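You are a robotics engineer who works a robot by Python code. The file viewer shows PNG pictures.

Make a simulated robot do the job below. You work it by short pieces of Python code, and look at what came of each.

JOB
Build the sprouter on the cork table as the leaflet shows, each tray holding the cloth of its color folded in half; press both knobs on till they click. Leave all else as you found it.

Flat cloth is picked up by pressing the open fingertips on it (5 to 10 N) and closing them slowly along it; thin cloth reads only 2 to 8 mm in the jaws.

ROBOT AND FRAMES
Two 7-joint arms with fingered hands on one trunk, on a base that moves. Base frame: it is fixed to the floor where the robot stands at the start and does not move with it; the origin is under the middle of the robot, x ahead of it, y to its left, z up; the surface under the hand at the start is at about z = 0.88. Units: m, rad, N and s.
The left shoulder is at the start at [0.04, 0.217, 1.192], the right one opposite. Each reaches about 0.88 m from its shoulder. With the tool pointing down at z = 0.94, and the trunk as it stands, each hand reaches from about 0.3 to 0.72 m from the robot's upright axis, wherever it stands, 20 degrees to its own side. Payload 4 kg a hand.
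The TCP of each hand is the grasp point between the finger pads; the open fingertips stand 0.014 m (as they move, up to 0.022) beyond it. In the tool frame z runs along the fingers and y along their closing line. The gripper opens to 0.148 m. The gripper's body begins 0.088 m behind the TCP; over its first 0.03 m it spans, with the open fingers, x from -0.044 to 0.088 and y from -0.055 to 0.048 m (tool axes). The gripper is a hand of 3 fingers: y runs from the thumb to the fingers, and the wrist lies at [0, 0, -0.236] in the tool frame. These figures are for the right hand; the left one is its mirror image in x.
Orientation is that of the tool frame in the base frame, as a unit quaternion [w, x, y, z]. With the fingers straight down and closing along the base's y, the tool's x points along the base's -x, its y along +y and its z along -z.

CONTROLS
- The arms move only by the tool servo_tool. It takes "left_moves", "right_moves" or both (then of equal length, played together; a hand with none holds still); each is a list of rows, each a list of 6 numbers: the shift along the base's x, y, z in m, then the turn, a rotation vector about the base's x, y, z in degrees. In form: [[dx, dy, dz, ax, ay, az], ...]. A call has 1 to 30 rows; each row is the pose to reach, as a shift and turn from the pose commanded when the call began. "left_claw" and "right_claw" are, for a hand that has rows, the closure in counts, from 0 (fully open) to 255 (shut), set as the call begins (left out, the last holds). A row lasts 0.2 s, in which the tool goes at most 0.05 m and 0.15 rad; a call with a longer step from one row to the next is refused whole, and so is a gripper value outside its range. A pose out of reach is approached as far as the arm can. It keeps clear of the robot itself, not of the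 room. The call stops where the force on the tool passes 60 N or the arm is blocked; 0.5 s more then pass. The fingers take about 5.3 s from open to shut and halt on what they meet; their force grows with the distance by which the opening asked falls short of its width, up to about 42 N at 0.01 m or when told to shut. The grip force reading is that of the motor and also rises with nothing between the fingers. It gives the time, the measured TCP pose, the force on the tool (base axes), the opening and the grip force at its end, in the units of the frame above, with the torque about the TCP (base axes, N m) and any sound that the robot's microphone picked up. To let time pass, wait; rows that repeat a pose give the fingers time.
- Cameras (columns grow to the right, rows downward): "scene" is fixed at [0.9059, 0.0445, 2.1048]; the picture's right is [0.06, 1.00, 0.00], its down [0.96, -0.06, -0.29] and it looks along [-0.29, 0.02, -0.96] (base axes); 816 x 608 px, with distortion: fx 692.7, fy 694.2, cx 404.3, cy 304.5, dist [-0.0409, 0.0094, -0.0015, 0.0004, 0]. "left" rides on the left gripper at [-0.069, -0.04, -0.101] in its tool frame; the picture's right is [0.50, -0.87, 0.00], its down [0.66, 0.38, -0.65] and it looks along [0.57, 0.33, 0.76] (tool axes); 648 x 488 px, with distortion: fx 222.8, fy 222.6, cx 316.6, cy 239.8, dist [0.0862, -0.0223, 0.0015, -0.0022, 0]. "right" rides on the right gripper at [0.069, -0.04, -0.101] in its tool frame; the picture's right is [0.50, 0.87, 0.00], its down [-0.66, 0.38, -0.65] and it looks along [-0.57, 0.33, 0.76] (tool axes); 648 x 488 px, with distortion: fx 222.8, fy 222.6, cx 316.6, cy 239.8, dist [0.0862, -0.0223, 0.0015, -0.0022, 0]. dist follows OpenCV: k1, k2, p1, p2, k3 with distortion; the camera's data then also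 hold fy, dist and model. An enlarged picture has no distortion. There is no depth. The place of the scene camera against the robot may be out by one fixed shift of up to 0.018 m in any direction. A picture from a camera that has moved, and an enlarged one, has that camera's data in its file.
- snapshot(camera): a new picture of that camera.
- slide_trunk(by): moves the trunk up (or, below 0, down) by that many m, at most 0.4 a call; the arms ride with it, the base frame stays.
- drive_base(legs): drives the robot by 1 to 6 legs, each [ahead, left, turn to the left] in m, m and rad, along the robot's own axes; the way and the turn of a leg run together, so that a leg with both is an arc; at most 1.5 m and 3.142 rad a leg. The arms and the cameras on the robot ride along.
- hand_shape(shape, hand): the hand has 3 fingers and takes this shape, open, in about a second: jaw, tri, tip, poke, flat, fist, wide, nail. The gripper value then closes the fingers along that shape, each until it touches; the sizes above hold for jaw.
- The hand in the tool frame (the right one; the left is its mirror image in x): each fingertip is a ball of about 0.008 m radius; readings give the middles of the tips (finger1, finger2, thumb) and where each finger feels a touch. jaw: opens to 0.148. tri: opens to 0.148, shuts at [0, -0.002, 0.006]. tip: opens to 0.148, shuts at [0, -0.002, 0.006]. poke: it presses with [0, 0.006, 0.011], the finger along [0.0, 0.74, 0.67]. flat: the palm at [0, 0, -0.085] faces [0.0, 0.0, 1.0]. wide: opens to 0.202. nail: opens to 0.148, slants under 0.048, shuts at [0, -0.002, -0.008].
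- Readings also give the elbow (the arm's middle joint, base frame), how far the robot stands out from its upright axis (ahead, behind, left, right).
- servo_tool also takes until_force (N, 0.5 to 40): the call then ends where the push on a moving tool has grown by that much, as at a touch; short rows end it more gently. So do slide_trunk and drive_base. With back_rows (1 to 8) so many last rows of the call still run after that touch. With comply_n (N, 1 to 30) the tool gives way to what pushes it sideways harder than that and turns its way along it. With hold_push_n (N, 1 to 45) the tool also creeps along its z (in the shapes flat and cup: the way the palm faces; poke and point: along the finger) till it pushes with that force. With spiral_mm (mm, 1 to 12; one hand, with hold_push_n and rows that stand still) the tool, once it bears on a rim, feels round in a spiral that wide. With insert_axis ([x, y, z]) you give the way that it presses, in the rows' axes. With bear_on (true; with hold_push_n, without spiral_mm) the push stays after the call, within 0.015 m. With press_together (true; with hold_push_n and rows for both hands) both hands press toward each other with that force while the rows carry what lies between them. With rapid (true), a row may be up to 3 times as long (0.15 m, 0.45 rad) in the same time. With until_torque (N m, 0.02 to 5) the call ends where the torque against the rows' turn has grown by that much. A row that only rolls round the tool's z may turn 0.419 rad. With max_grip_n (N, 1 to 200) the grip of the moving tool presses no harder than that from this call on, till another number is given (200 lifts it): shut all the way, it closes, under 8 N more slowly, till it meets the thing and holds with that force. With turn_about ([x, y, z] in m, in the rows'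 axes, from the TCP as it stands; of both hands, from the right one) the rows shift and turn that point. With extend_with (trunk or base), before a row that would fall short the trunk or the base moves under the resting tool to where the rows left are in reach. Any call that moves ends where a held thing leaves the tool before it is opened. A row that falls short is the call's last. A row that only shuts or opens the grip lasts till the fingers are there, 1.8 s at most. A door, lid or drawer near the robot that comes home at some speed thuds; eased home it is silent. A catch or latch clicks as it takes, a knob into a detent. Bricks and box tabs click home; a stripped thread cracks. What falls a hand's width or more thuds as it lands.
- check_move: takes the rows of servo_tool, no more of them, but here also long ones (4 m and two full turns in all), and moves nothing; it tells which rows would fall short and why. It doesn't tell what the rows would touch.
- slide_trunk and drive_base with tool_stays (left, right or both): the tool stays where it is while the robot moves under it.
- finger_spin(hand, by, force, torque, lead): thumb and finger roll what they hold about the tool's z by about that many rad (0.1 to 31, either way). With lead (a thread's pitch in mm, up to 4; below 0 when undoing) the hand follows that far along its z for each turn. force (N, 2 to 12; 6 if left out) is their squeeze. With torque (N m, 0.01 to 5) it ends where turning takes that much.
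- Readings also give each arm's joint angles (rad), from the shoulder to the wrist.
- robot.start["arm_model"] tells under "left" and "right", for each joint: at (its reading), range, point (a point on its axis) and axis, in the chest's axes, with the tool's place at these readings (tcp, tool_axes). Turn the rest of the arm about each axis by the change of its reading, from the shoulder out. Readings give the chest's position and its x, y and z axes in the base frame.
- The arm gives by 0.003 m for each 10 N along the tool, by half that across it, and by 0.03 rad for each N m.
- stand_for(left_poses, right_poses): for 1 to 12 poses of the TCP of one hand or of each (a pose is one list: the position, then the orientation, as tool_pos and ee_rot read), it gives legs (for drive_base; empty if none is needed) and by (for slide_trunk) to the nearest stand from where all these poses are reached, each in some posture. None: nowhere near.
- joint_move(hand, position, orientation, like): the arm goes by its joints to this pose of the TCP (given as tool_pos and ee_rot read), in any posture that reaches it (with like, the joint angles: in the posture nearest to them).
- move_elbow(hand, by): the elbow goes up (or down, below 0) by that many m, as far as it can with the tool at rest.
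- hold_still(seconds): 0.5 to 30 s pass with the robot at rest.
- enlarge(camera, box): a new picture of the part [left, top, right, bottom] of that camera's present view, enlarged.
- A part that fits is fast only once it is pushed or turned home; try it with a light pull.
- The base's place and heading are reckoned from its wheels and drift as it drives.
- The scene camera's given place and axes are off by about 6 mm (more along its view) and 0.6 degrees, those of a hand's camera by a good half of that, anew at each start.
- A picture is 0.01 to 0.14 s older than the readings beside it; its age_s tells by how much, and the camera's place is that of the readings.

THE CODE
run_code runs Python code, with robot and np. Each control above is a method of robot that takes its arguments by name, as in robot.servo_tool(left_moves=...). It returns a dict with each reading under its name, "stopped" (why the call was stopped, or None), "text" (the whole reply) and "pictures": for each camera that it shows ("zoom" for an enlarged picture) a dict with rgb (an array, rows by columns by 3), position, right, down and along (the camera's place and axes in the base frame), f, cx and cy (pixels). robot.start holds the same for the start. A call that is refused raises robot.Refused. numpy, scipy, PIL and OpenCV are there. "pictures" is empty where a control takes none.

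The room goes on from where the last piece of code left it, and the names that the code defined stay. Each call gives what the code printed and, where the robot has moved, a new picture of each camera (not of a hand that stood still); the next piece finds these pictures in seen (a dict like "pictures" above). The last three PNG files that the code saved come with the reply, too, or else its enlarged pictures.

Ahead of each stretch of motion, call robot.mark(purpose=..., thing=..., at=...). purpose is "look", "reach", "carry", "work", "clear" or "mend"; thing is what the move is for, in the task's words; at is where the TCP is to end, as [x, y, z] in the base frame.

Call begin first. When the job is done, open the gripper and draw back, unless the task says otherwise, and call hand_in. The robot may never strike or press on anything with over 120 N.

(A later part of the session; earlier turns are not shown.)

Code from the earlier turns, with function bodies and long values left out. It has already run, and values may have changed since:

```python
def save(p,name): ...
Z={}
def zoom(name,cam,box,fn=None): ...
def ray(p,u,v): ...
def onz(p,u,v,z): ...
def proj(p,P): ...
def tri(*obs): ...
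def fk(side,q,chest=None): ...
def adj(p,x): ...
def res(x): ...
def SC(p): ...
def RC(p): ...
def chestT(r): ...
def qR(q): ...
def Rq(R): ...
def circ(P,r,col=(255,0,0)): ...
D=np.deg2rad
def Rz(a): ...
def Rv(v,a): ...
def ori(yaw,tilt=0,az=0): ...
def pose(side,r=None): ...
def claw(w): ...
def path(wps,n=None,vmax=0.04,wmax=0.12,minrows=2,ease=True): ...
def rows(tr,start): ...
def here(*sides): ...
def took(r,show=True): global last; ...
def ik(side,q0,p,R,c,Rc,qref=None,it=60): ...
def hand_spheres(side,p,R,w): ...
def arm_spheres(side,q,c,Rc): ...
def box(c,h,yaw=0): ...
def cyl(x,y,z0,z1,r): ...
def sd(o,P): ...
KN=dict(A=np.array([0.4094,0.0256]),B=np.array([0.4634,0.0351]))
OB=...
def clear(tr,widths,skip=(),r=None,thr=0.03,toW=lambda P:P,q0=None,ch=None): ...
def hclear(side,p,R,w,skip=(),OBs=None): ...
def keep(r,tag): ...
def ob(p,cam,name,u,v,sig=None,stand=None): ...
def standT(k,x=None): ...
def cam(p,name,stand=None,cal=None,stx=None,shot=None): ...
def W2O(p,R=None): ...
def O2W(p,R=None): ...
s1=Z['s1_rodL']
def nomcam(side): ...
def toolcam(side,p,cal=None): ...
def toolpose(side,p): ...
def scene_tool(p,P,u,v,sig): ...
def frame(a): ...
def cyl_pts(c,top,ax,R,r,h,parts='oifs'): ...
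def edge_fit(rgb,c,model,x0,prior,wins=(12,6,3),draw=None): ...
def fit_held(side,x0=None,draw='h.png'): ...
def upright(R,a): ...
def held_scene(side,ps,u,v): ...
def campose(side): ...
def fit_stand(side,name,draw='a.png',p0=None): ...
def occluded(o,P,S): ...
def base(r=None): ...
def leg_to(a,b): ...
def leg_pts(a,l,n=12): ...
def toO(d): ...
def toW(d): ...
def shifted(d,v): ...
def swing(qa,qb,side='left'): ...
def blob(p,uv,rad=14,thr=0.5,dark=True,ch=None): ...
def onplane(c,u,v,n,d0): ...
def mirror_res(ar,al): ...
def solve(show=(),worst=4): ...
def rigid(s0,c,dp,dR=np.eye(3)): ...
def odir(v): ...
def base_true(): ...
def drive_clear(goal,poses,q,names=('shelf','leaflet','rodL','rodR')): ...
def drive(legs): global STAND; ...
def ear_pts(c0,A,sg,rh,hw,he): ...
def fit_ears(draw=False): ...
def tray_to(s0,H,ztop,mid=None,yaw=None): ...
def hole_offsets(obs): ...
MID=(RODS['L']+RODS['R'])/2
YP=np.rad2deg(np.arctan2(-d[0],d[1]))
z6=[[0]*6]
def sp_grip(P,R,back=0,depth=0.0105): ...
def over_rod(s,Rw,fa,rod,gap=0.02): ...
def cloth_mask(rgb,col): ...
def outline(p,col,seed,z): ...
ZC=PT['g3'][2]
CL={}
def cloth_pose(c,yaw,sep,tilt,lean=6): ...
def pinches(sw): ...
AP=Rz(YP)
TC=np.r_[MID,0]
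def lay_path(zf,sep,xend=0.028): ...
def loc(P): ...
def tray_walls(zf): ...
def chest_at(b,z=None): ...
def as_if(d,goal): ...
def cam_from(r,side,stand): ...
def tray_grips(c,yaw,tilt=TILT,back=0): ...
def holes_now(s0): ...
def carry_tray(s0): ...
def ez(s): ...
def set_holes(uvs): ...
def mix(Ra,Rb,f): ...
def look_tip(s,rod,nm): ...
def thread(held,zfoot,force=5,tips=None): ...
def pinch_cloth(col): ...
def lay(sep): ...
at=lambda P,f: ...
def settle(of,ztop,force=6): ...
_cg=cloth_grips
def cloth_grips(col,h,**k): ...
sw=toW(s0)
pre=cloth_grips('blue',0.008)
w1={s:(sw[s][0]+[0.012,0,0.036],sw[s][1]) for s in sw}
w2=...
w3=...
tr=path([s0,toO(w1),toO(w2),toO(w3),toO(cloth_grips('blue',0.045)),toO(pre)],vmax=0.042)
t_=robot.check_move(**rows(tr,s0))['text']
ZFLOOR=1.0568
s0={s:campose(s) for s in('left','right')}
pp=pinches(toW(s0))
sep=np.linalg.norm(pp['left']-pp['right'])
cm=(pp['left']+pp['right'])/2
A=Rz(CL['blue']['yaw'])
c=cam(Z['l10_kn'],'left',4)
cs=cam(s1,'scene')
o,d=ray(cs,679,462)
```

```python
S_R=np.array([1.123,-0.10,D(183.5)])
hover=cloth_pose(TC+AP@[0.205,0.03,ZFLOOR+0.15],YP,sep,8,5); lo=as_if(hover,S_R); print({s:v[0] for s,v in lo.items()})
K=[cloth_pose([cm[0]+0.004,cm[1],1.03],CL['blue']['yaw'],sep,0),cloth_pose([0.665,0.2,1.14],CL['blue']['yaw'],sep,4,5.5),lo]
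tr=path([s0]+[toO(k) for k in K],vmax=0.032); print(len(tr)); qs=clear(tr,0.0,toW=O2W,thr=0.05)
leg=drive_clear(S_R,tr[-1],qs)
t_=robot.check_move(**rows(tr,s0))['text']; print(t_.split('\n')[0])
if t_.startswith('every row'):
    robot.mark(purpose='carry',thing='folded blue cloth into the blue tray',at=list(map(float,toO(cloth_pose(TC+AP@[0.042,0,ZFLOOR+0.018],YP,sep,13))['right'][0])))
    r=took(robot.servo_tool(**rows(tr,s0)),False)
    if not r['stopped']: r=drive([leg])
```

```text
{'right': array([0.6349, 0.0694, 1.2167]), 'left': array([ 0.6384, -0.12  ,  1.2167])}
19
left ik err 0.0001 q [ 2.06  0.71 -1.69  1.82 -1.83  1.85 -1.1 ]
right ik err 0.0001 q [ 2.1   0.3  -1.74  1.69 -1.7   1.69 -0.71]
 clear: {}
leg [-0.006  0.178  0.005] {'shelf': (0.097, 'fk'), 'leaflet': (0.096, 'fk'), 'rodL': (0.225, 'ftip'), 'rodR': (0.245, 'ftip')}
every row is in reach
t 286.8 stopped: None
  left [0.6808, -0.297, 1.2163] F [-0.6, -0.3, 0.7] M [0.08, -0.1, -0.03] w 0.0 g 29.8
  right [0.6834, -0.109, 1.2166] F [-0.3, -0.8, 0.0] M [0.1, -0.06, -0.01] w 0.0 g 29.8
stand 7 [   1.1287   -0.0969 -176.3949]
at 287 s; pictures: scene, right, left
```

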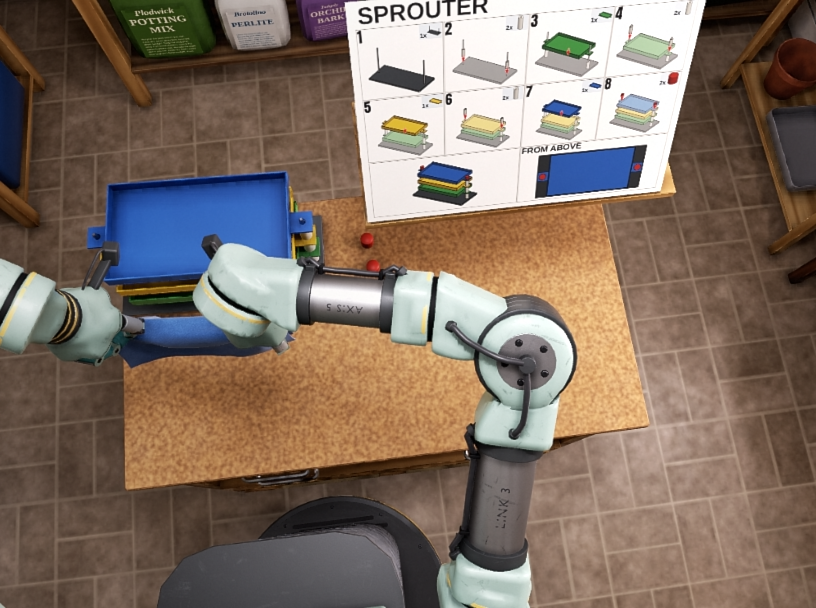

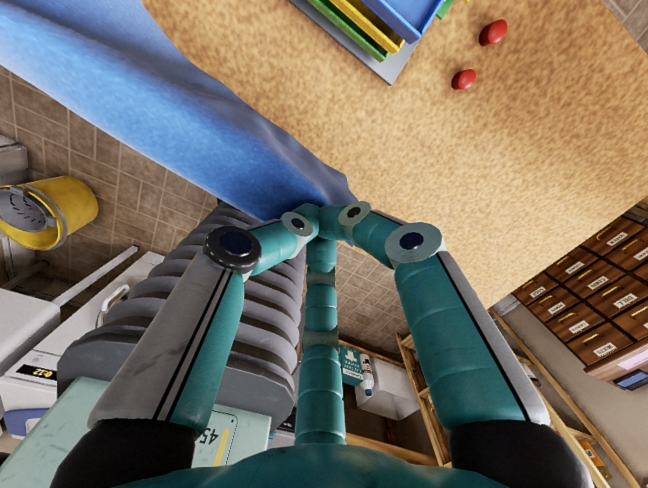

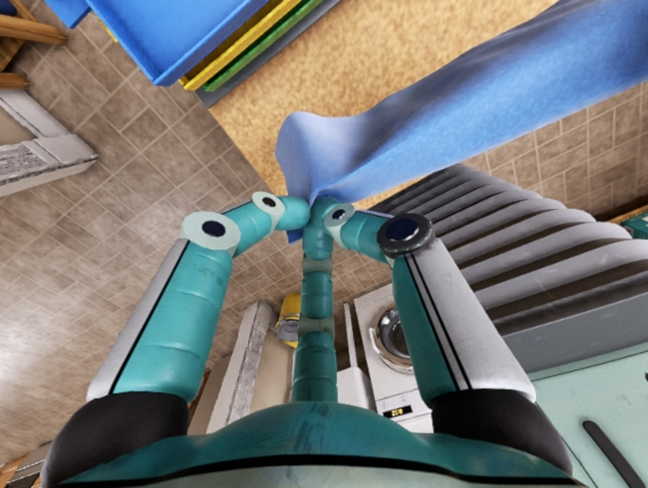

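```python
ob(Z['l10_kn'],'left','knA',151,147,3,stand=4);ob(Z['l10_kn'],'left','knB',458,350,3,stand=4);ob(s1,'scene','knA',635,311,2);ob(s1,'scene','knB',679,505,2)
for n,uv in dict(pl_fL=(390,83),knA=(498,30),knB=(467,78)).items(): ob(seen['right'],'right',n,*uv,1.5)
ob(seen['left'],'left','pl_fR',208,105,1.5)
solve(worst=3)
s0={s:campose(s) for s in('left','right')}
K=[cloth_pose(TC+AP@[0.12,0,ZFLOOR+0.16],YP,sep,17,4)]+[cloth_pose(TC+AP@[x,0,ZFLOOR+z],YP,sep,t,l) for x,z,t,l in[(0.02,0.163,29,3),(-0.055,0.152,39,2),(-0.068,0.128,41,2)]]
tr=path([s0]+[toO(k) for k in K],vmax=0.02); print(len(tr)); clear(tr,0.0,toW=O2W,thr=0.04)
t_=robot.check_move(**rows(tr,s0))['text']; print(t_.split('\n')[0])
if t_.startswith('every row'):
    r=took(robot.servo_tool(**rows(tr,s0)))
    zoom('a','scene',[60,90,320,300])
```

```text
{'scene': [-0.0071, 0.0079, -0.004, 0.0122, -0.0068, -0.0008], 'right': [-0.0012, -0.001, 0.0058, 0.0016, -0.0001, 0.0005], 'left': [0.0011, 0.0021, 0.0047, -0.0043, 0.0058, -0.0011]}
stand 7 [-0.0299  0.0133  0.0316  0.0001] [0.0012 0.0041 0.0058 0.0007]
worst [(3.1, 'y2', 'right'), (2.0, 'tr_fL', 'right'), (2.0, 'g4', 'left')]
18
left ik err 0.0001 q [ 1.8   0.48 -1.67  1.18 -2.18  1.26 -1.18]
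right ik err 0.0001 q [ 1.88  0.01 -1.9   0.94 -2.07  1.25 -0.85]
 clear: {}
every row is in reach
t 291.2 stopped: None
  left [0.4105, -0.3264, 1.1921] F [-1.3, -1.0, 2.0] M [0.1, -0.42, -0.18] w 0.0 g 30.2
  right [0.412, -0.1396, 1.1925] F [-0.3, -1.8, 0.5] M [0.2, -0.17, -0.19] w 0.0 g 30.7
  | left joints allow a turn about the tool's z of: [1.92, -4.538]
  | right joints allow a turn about the tool's z of: [4.189, -2.094]
at 292 s; pictures: scene, right, left, a.png
```

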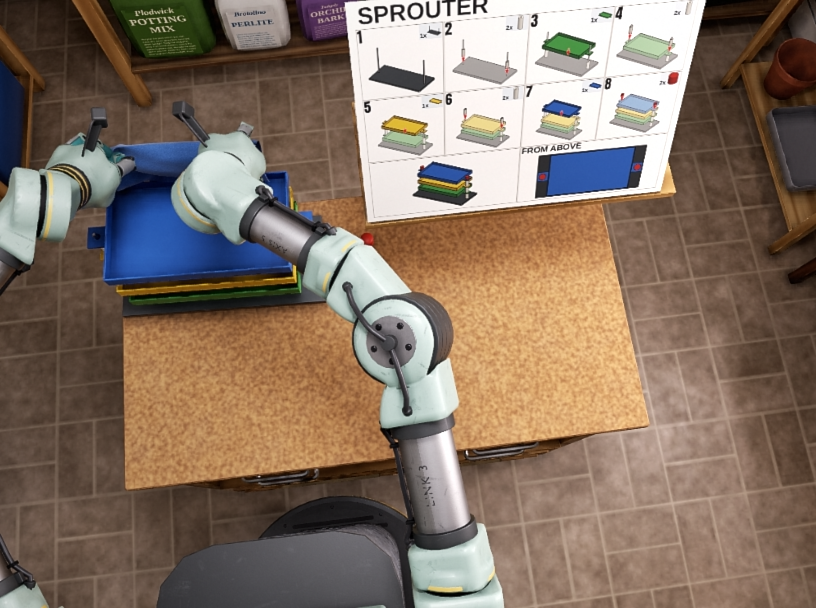

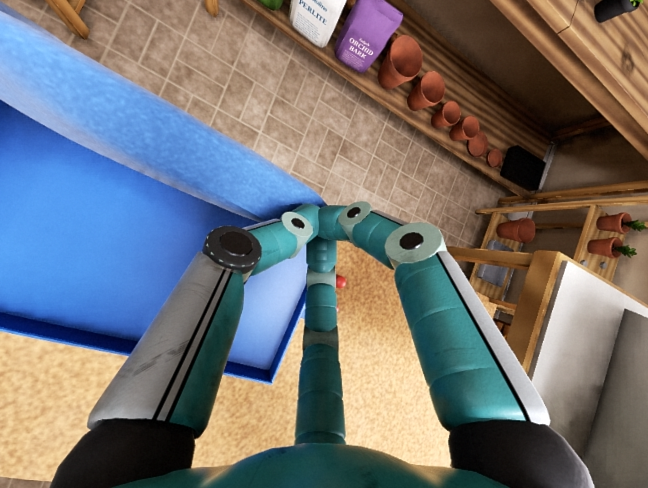

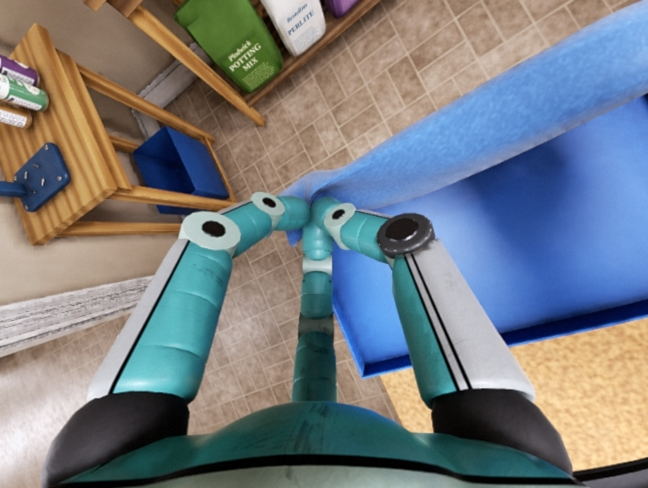

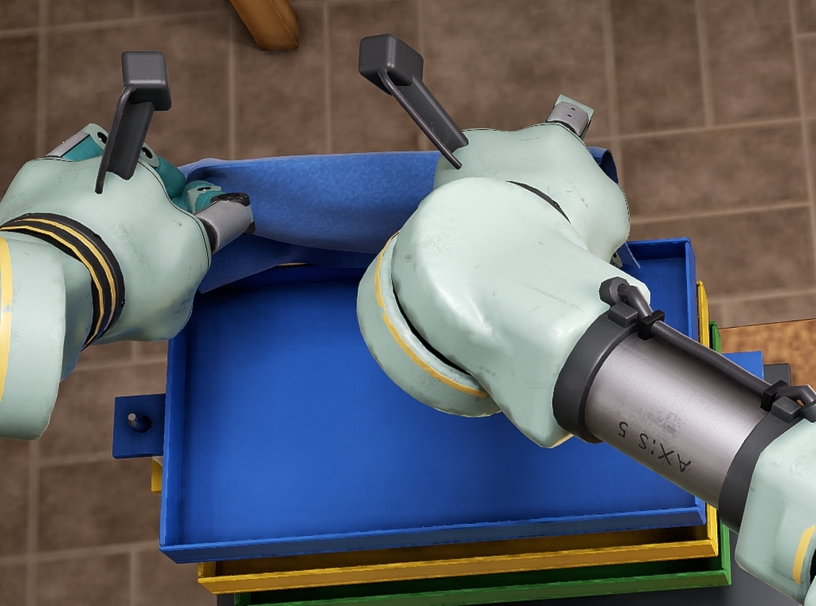

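```python
print(loc(onz(cam(seen['right'],'right'),271,381,ZFLOOR+0.0205)),loc(onz(cam(seen['left'],'left'),362,377,ZFLOOR+0.0205)))
def lay(sep):
    s0={s:campose(s) for s in('left','right')}
    K=[cloth_pose(TC+AP@[x,0,ZFLOOR+z],YP,sep,t,l) for x,z,t,l in[(-0.069,0.104,41,1.5),(-0.048,0.088,38,1),(-0.010,0.058,29,0),(0.024,0.030,19,0),(0.043,0.017,11,0)]]
    tr=path([s0]+[toO(k) for k in K],vmax=0.012,wmax=0.06); print(len(tr)); clear(tr,0.0,toW=O2W,skip=('built','ears'))
    t_=robot.check_move(**rows(tr,s0))['text']; print(t_.split('\n')[0])
    if t_.startswith('every row'): return took(robot.servo_tool(**rows(tr,s0)))
r=lay(sep)
zoom('a','scene',[70,145,320,305])
```

```text
[0.083  0.1451 0.0205] [ 0.0853 -0.1459  0.0205]
17
left ik err 0.0002 q [ 1.77  0.48 -1.81  1.22 -1.96  1.61 -1.36]
right ik err 0.0002 q [ 1.8  -0.01 -1.92  0.94 -1.79  1.56 -1.08]
 clear: {}
every row is in reach
t 295.6 stopped: None
  left [0.5171, -0.3249, 1.084] F [-1.0, -0.3, 1.1] M [0.02, -0.2, -0.02] w 0.0 g 29.9
  right [0.5183, -0.1388, 1.0844] F [-0.8, -1.0, 0.7] M [0.13, -0.15, -0.02] w 0.0 g 29.7
  | left joints allow a turn about the tool's z of: [1.571, -4.712]
  | right joints allow a turn about the tool's z of: [4.189, -1.92]
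at 296 s; pictures: scene, right, left, a.png
```

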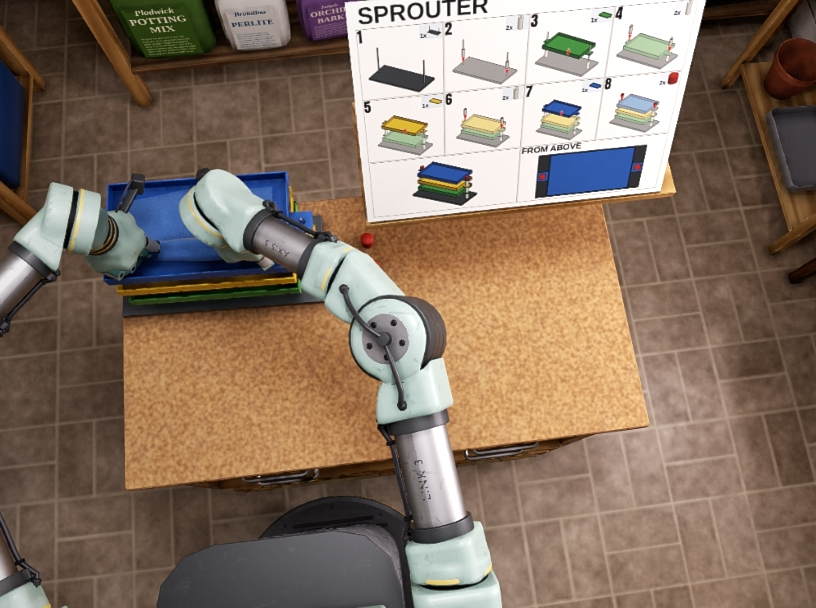

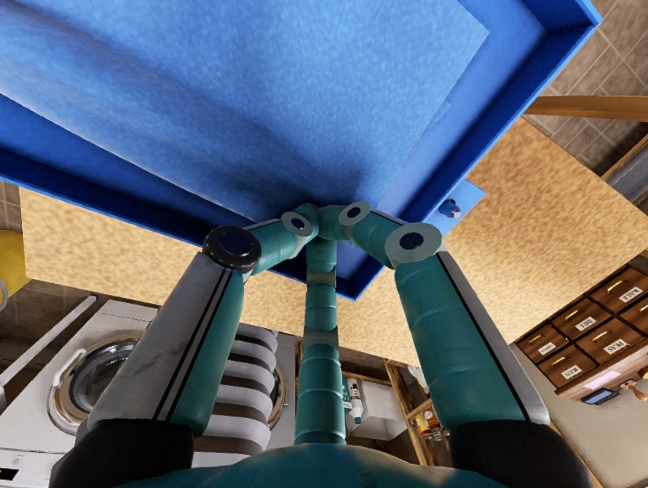

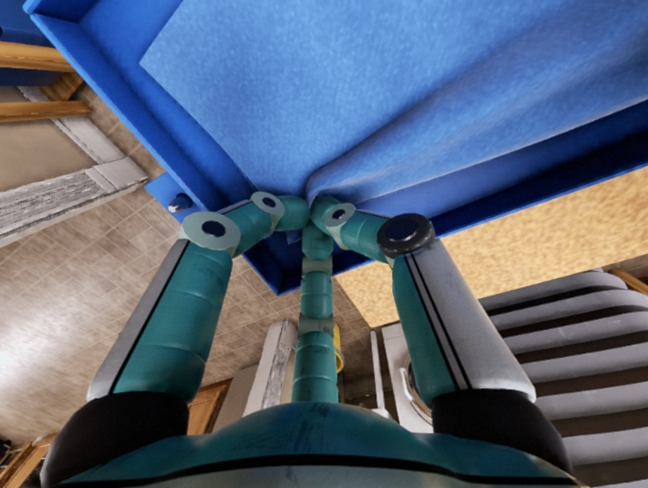

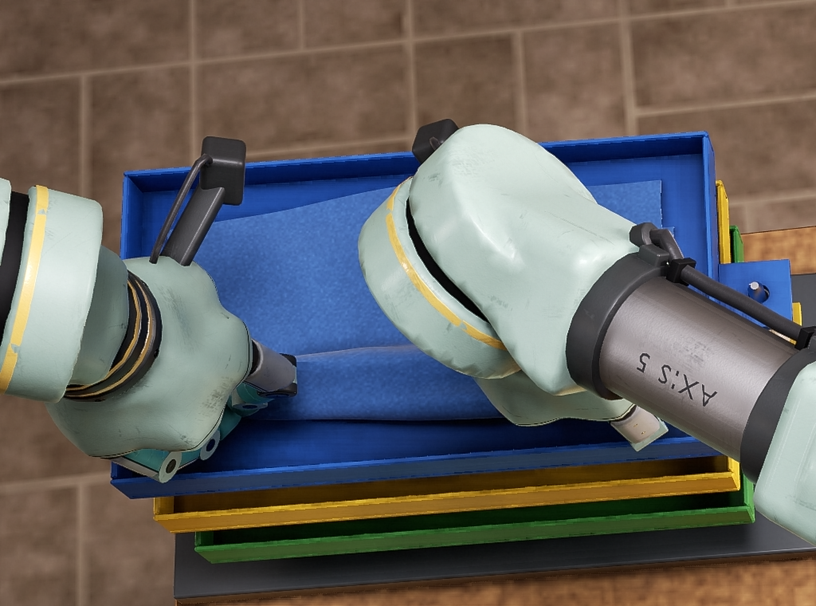

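```python
import inspect
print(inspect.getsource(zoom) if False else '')
zoom('b1','scene',[70,145,320,305],'b1.png')
zoom('b2','right',[250,0,648,300],'b2.png')
zoom('b3','left',[0,0,398,300],'b3.png')
print(campose('left')[0],campose('right')[0])
```

```text
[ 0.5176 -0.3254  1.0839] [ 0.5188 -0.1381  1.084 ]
at 296 s; pictures: b1.png, b2.png, b3.png
```

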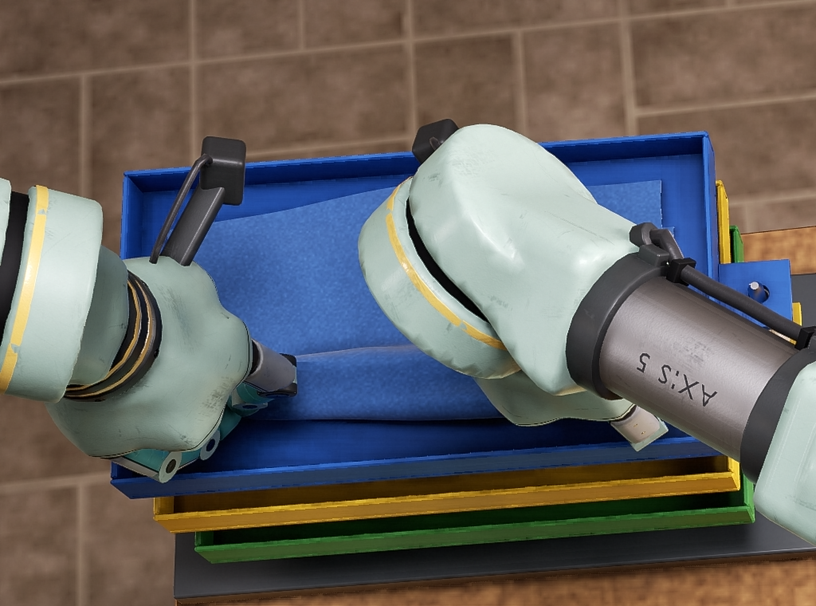

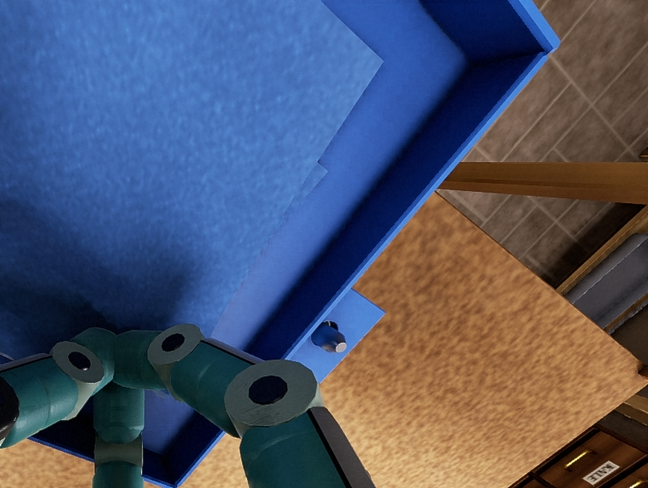

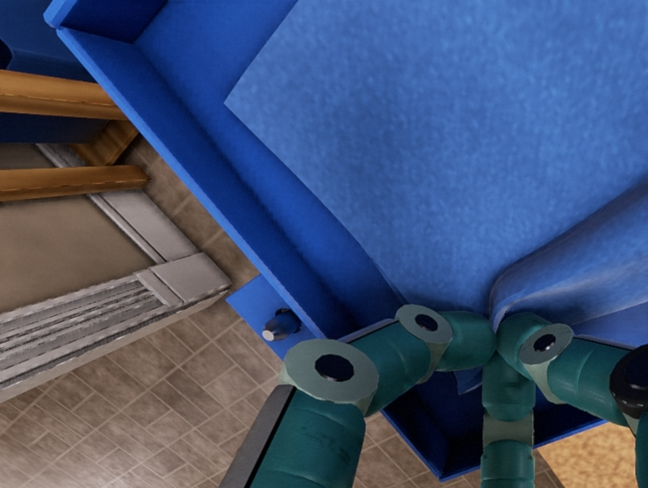

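```python
c2=cam(Z['b2'],'right'); c3=cam(Z['b3'],'left'); c1=cam(Z['b1'],'scene')
for nm,c,uv,z in [('R top corner',c2,(383,62),0.003),('R lower corner',c2,(327,171),0.002),('R top edge pt',c2,(318,160),0.004),('L top corner',c3,(224,102),0.003),('L edge',c3,(300,0),0.003),
                  ('scene top corner',c1,(661,181),0.003),('scene low corner',c1,(673,230),0.002),('scene hem L',c1,(215,221),0.003),('scene hem mid',c1,(400,186),0.003),('fold near',c1,(400,418),0.01),('fold crease',c1,(400,347),0.01)]:
    print(nm, np.round(loc(onz(c,uv[0],uv[1],ZFLOOR+z)),4))
import inspect
```

```text
R top corner [-0.0669  0.1206  0.003 ]
R lower corner [-0.0399  0.1271  0.002 ]
R top edge pt [-0.04    0.1212  0.004 ]
L top corner [-0.0579 -0.133   0.003 ]
L edge [-0.0617 -0.0964  0.003 ]
scene top corner [-0.0681  0.1189  0.003 ]
scene low corner [-0.0408  0.1241  0.002 ]
scene hem L [-0.0629 -0.1069  0.003 ]
scene hem mid [-0.0754 -0.0138  0.003 ]
fold near [ 0.0538 -0.0111  0.01  ]
fold crease [ 0.0162 -0.0113  0.01  ]
at 296 s; pictures: none, as the robot has not moved
```

```python
zoom('b2','right',[200,100,520,420],'b2.png')
zoom('b3','left',[130,100,450,420],'b3.png')
zoom('b4','right',[0,100,330,420],'b4.png')
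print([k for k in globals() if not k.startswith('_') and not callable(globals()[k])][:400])
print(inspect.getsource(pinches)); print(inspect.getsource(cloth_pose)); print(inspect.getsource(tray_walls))
```

```text
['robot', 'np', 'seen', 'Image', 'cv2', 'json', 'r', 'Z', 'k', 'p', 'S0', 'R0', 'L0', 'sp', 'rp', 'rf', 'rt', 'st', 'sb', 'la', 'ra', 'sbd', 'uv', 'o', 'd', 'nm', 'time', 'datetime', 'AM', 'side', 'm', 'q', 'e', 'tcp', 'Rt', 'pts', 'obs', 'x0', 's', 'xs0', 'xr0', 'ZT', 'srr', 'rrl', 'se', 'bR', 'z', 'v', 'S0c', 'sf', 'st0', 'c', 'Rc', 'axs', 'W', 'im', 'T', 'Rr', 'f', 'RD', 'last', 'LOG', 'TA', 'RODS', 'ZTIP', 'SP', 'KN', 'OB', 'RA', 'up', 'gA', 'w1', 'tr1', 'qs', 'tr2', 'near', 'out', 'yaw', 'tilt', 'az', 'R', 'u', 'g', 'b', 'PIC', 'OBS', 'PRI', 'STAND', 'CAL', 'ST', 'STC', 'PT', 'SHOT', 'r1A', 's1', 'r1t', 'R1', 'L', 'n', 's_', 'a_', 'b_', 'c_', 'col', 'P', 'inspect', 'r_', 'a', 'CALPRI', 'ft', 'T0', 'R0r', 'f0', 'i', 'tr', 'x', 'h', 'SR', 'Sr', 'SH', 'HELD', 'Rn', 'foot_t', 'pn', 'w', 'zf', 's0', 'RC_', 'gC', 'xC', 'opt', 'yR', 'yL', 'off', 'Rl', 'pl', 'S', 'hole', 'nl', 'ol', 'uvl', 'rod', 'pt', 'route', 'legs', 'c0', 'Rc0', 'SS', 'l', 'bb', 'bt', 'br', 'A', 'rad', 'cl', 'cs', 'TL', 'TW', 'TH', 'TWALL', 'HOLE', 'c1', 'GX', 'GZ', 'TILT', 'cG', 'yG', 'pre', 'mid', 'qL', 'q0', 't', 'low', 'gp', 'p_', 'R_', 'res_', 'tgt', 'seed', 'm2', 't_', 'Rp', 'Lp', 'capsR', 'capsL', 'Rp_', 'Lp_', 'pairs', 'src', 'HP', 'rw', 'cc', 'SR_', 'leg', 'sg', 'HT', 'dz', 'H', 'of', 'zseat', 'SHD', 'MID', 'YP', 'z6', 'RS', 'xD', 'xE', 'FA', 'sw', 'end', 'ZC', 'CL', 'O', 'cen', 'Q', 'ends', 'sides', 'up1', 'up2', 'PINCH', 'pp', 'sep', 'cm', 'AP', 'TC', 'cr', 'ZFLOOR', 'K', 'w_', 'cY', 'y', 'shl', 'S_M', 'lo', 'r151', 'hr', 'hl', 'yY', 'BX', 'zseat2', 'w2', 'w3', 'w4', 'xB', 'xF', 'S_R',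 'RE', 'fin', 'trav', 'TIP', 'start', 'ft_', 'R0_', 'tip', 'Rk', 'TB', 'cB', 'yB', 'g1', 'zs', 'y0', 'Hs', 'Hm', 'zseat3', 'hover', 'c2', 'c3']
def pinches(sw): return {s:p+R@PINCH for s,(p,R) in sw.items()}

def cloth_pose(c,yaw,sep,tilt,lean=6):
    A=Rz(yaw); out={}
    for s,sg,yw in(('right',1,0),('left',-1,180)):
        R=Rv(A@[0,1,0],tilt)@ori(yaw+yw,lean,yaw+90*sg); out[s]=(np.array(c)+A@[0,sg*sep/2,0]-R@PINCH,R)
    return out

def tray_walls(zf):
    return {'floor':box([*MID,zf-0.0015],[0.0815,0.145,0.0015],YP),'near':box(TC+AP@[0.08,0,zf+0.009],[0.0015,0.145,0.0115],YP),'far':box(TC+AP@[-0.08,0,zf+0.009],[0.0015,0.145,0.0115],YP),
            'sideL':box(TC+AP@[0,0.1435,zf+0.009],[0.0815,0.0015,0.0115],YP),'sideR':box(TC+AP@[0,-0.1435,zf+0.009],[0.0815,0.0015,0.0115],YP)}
at 296 s; pictures: b2.png, b3.png, b4.png
```

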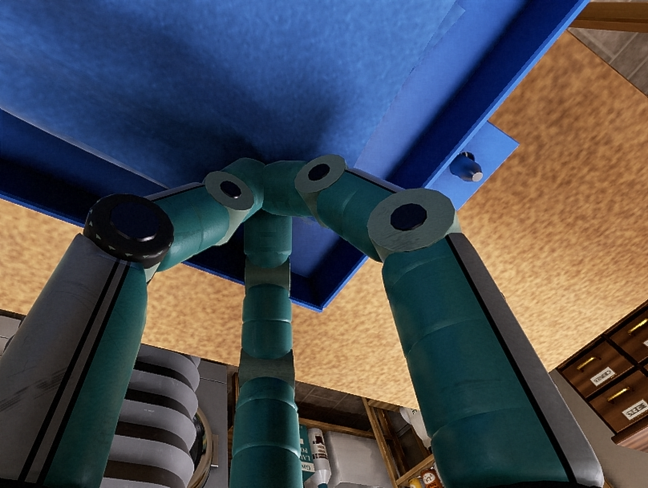

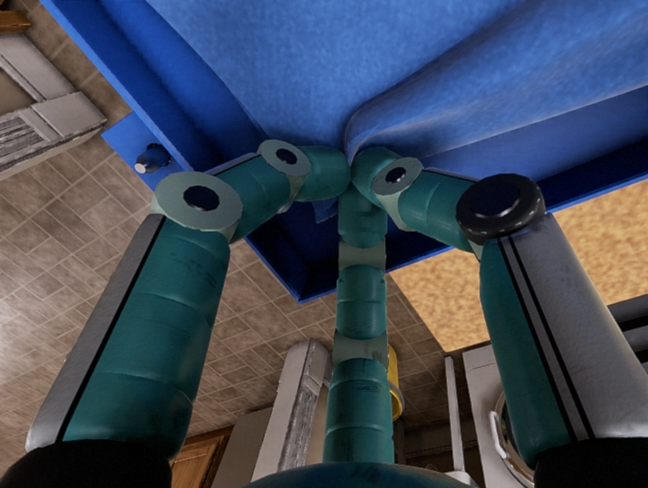

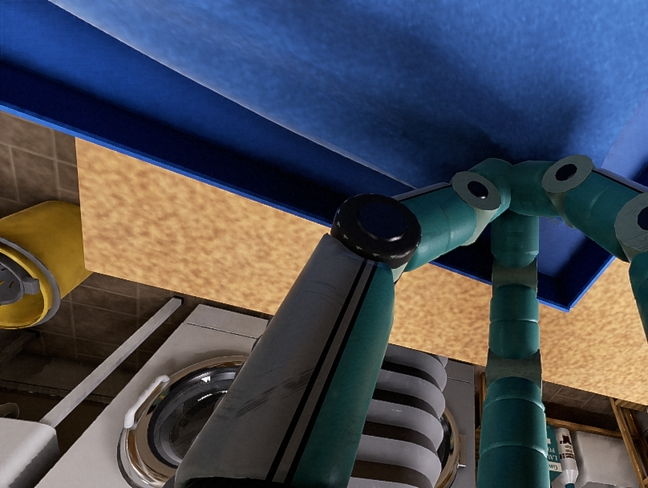

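```python
zoom('b2','right',[395,65,505,175],'b2.png')
zoom('b1','scene',[250,185,305,240],'b1.png')
zoom('b3','left',[110,20,330,240],'b3.png')
```

```text
at 296 s; pictures: b2.png, b1.png, b3.png
```

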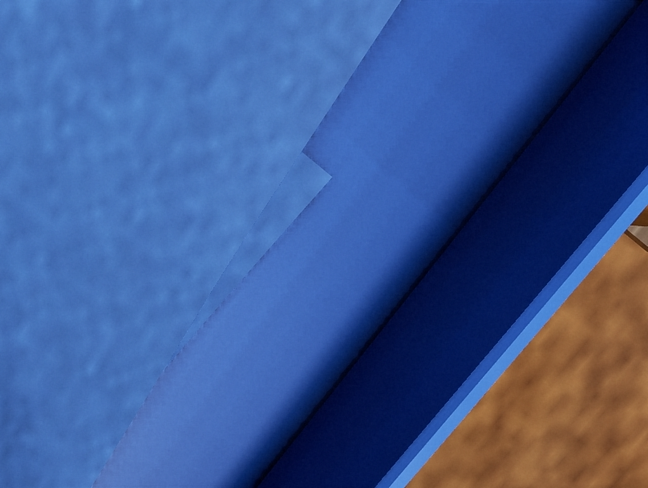

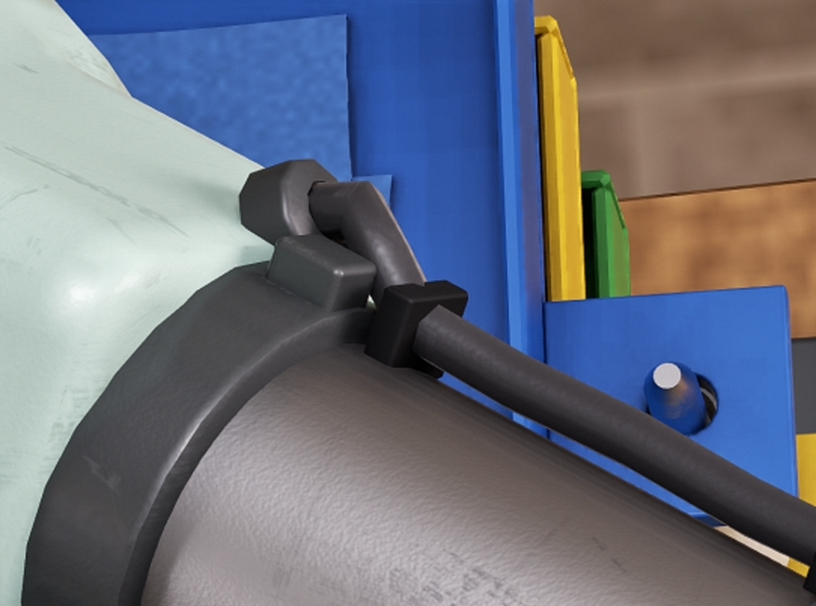

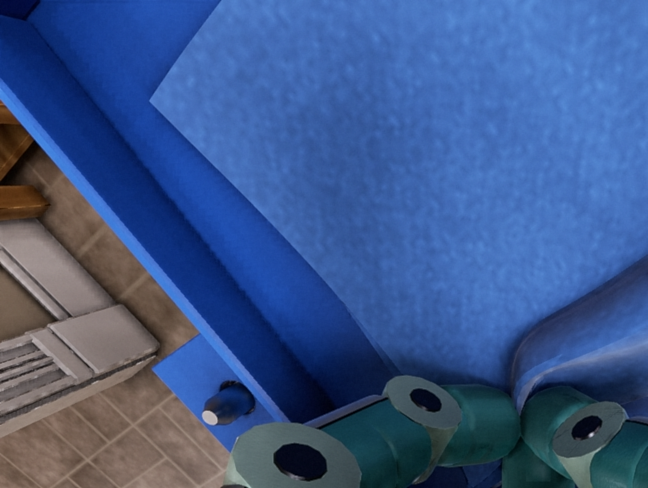

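```python
TWs=tray_walls(ZFLOOR)
for x,z,t in[(0.043,0.017,11),(0.055,0.020,6),(0.064,0.024,0),(0.064,0.027,0),(0.064,0.027,-5),(0.066,0.028,-5)]:
    k=cloth_pose(TC+AP@[x,0,ZFLOOR+z],YP,sep,t,0)
    for w in(0.0,0.022,0.028):
        print(x,z,t,w,{s:hclear(s,*k[s],w,OBs=TWs) for s in('right',)})
```

```text
0.043 0.017 11 0.0 {'right': (0.0105, 'near', 'fd')}
0.043 0.017 11 0.022 {'right': (0.004, 'near', 'fd')}
0.043 0.017 11 0.028 {'right': (0.0029, 'near', 'fd')}
0.055 0.02 6 0.0 {'right': (0.0084, 'near', 'ftip')}
0.055 0.02 6 0.022 {'right': (-0.0011, 'near', 'ftip')}
0.055 0.02 6 0.028 {'right': (-0.0036, 'near', 'ftip')}
0.064 0.024 0 0.0 {'right': (0.0027, 'near', 'ftip')}
0.064 0.024 0 0.022 {'right': (-0.0005, 'near', 'ftip')}
0.064 0.024 0 0.028 {'right': (-0.0003, 'near', 'ftip')}
0.064 0.027 0 0.0 {'right': (0.0049, 'near', 'ftip')}
0.064 0.027 0 0.022 {'right': (0.0025, 'near', 'ftip')}
0.064 0.027 0 0.028 {'right': (0.0026, 'near', 'ftip')}
0.064 0.027 -5 0.0 {'right': (0.0056, 'near', 'ftip')}
0.064 0.027 -5 0.022 {'right': (0.0039, 'near', 'ftip')}
0.064 0.027 -5 0.028 {'right': (0.0042, 'near', 'ftip')}
0.066 0.028 -5 0.0 {'right': (0.0055, 'near', 'ftip')}
0.066 0.028 -5 0.022 {'right': (0.0049, 'near', 'ftip')}
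0.066 0.028 -5 0.028 {'right': (0.0055, 'near', 'ftip')}
at 296 s; pictures: none, as the robot has not moved
```

```python
s0={s:campose(s) for s in('left','right')}
K=[cloth_pose(TC+AP@[x,0,ZFLOOR+z],YP,sep,t,0) for x,z,t in[(0.052,0.022,7),(0.061,0.028,2)]]
tr=path([s0]+[toO(k) for k in K],vmax=0.006,wmax=0.04); print(len(tr)); clear(tr,0.0,toW=O2W,skip=('built','ears'))
t_=robot.check_move(**rows(tr,s0))['text']; print(t_.split('\n')[0])
robot.mark(purpose='work',thing='blue cloth: draw the fold till its hems meet',at=list(map(float,tr[-1]['right'][0])))
if t_.startswith('every row'): r=took(robot.servo_tool(**rows(tr,s0)))
zoom('b1','scene',[70,145,320,305],'b1.png')
zoom('b2','right',[250,0,648,300],'b2.png')
zoom('b3','left',[0,0,398,300],'b3.png')
```

```text
6
left ik err 0.0001 q [ 1.8   0.41 -1.86  1.07 -1.86  1.78 -1.54]
right ik err 0.0002 q [ 1.8  -0.07 -1.94  0.75 -1.7   1.75 -1.31]
 clear: {}
every row is in reach
t 298.1 stopped: None
  left [0.5332, -0.3254, 1.0952] F [-1.0, -0.5, 0.4] M [0.11, -0.15, -0.01] w 0.0 g 30.1
  right [0.5351, -0.1386, 1.0955] F [-0.1, -1.3, -0.1] M [0.18, -0.02, 0.0] w 0.0 g 30.2
  | left joints allow a turn about the tool's z of: [1.396, -4.887]
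  | right joints allow a turn about the tool's z of: [4.363, -1.571]
at 298 s; pictures: scene, right, left, b1.png, b2.png, b3.png
```

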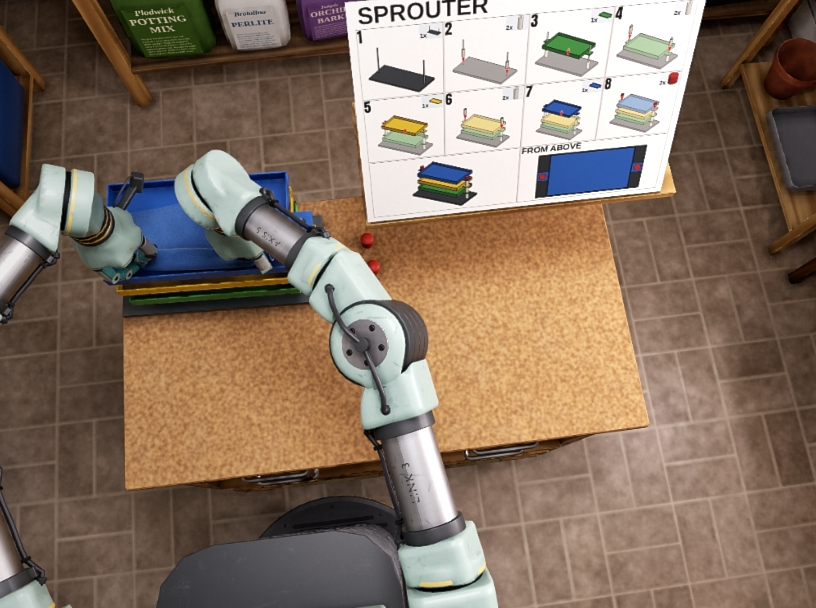

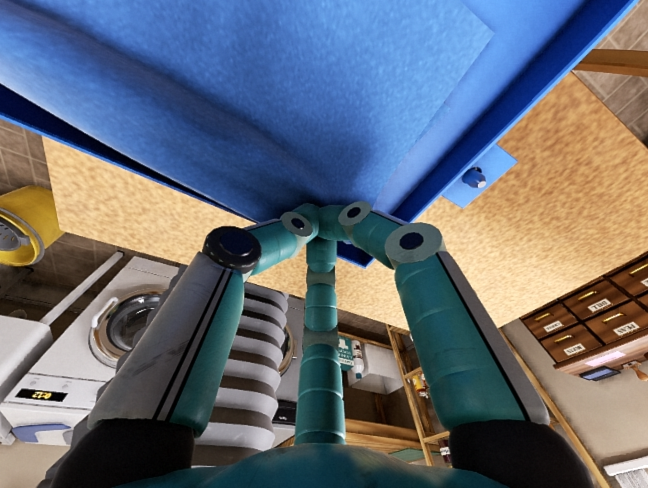

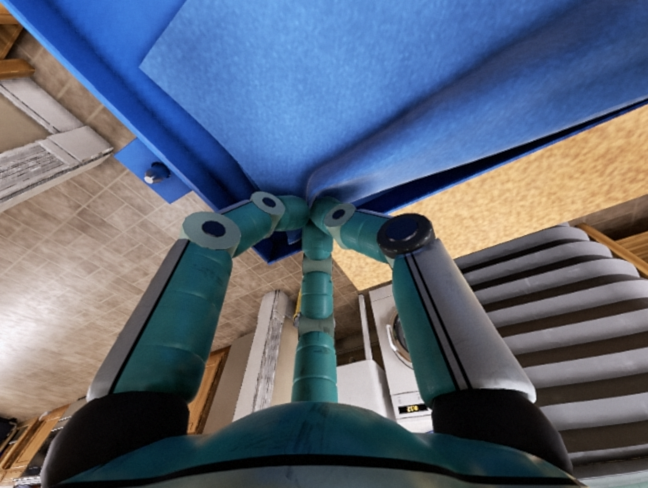

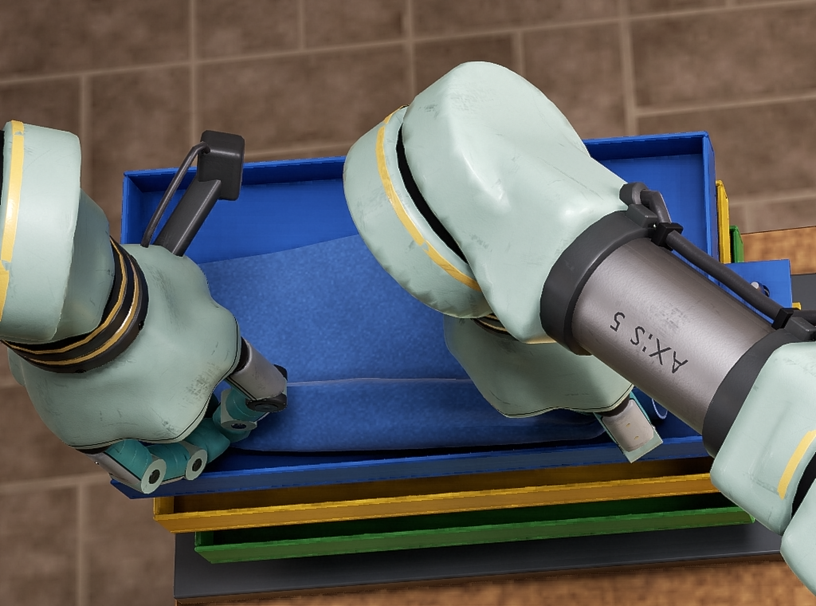

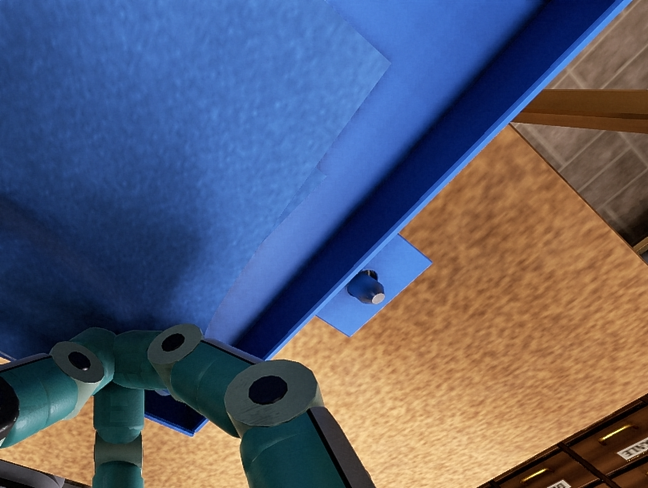

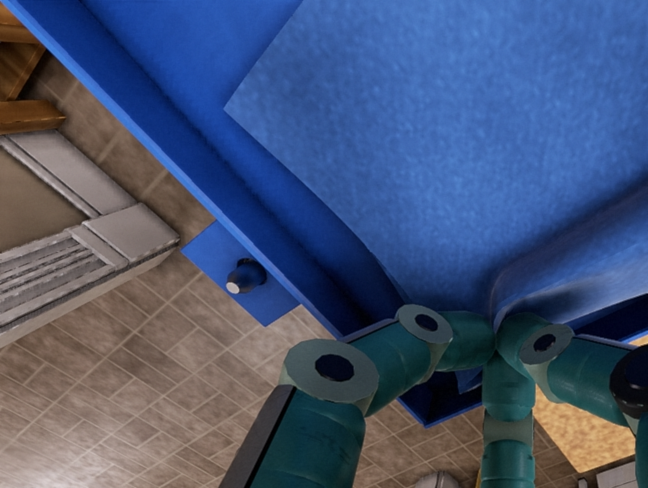

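```python
c2=cam(Z['b2'],'right'); c3=cam(Z['b3'],'left'); c1=cam(Z['b1'],'scene')
for nm,c,uv,z in [('R top corner',c2,(391,64),0.003),('R lower corner',c2,(326,176),0.002),('L top corner',c3,(224,108),0.003),('fold near',c1,(400,447),0.015),('fold crease',c1,(400,379),0.015)]:
    print(nm, np.round(loc(onz(c,uv[0],uv[1],ZFLOOR+z)),4))
s0={s:campose(s) for s in('left','right')}
robot.mark(purpose='clear',thing='blue cloth',at=list(map(float,s0['right'][0]+odir([0.03,0,0.06]))))
up1={s:(p+np.array([0,0,0.022]),R) for s,(p,R) in s0.items()}
up2={s:(p+odir([0.025,0,0.055]),R) for s,(p,R) in s0.items()}
tr=path([s0,up1,up2],vmax=0.014)
rw=rows(tr,s0)
for k in rw: rw[k]=[[0]*6]+list(rw[k])
print(len(tr)); clear(tr,0.028,toW=O2W,skip=('built','ears'))
t_=robot.check_move(**rw)['text']; print(t_.split('\n')[0])
if t_.startswith('every row'): r=took(robot.servo_tool(**rw,left_claw=claw(0.028),right_claw=claw(0.028)))
zoom('b1','scene',[70,145,320,305],'b1.png')
zoom('b2','right',[150,0,648,375],'b2.png')
zoom('b3','left',[0,0,498,375],'b3.png')
```

```text
R top corner [-0.0444  0.1208  0.003 ]
R lower corner [-0.0172  0.1278  0.002 ]
L top corner [-0.0353 -0.1328  0.003 ]
fold near [ 0.0708 -0.0096  0.015 ]
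fold crease [ 0.0353 -0.0098  0.015 ]
7
left ik err 0.0002 q [ 1.92  0.46 -1.86  1.19 -1.86  1.86 -1.52]
right ik err 0.0002 q [ 1.92 -0.03 -1.92  0.9  -1.68  1.81 -1.24]
 clear: {}
every row is in reach
t 300.8 stopped: None
  left [0.558, -0.3263, 1.1497] F [-0.2, -0.9, 0.4] M [0.13, -0.03, -0.02] w 0.0278 g 0.0
  right [0.5613, -0.1399, 1.15] F [-0.6, -1.0, 0.1] M [0.16, -0.13, -0.02] w 0.0281 g 0.0
  | left joints allow a turn about the tool's z of: [1.396, -4.887]
  | right joints allow a turn about the tool's z of: [4.363, -1.745]
at 301 s; pictures: scene, right, left, b1.png, b2.png, b3.png
```

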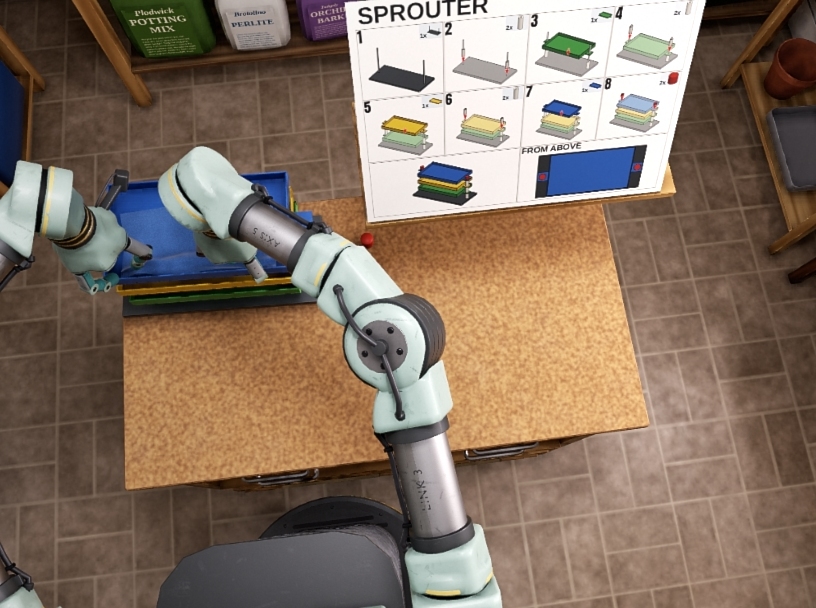

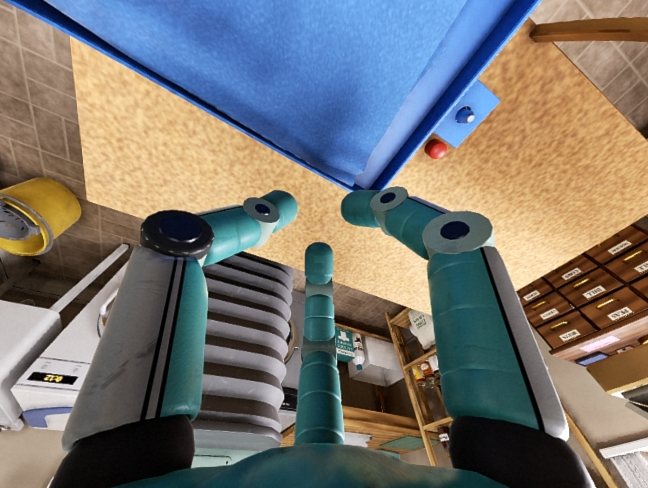

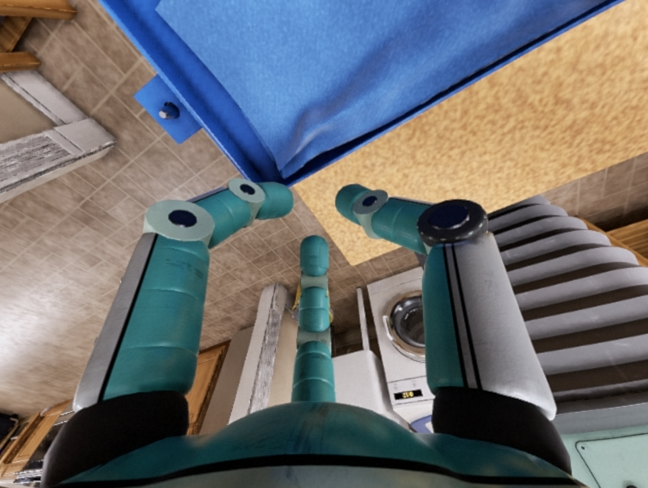

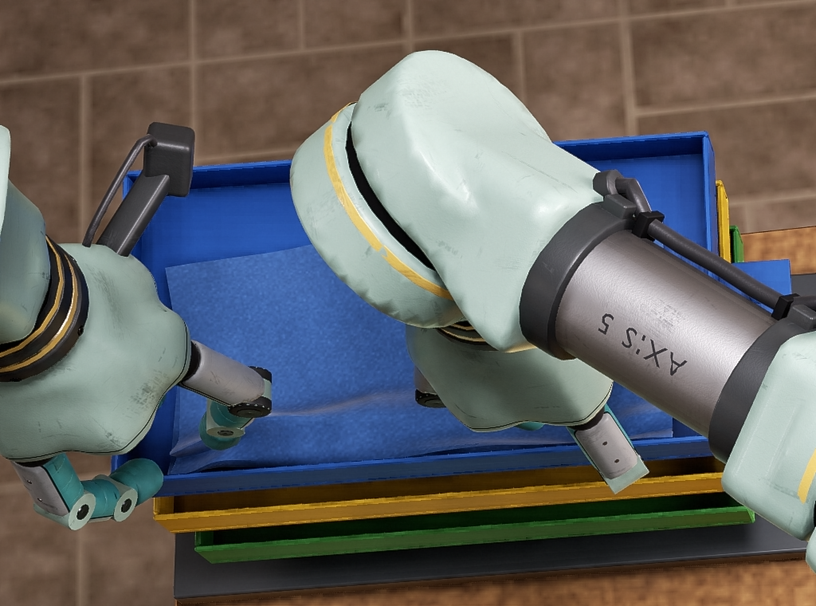

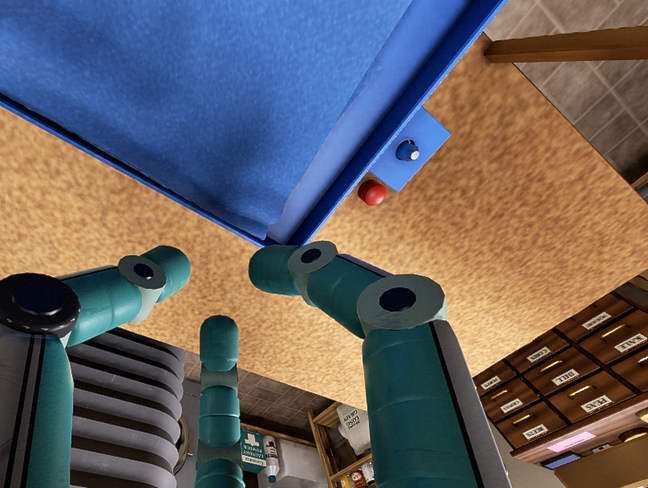

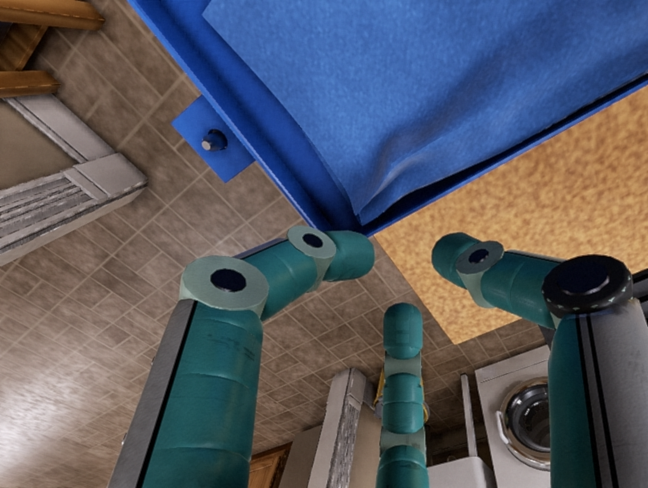

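```python
zoom('b3','left',[120,0,320,190],'b3.png')
zoom('b1','scene',[105,200,185,300],'b1.png')
zoom('b2','right',[330,0,520,190],'b2.png')
```

```text
at 301 s; pictures: b3.png, b1.png, b2.png
```

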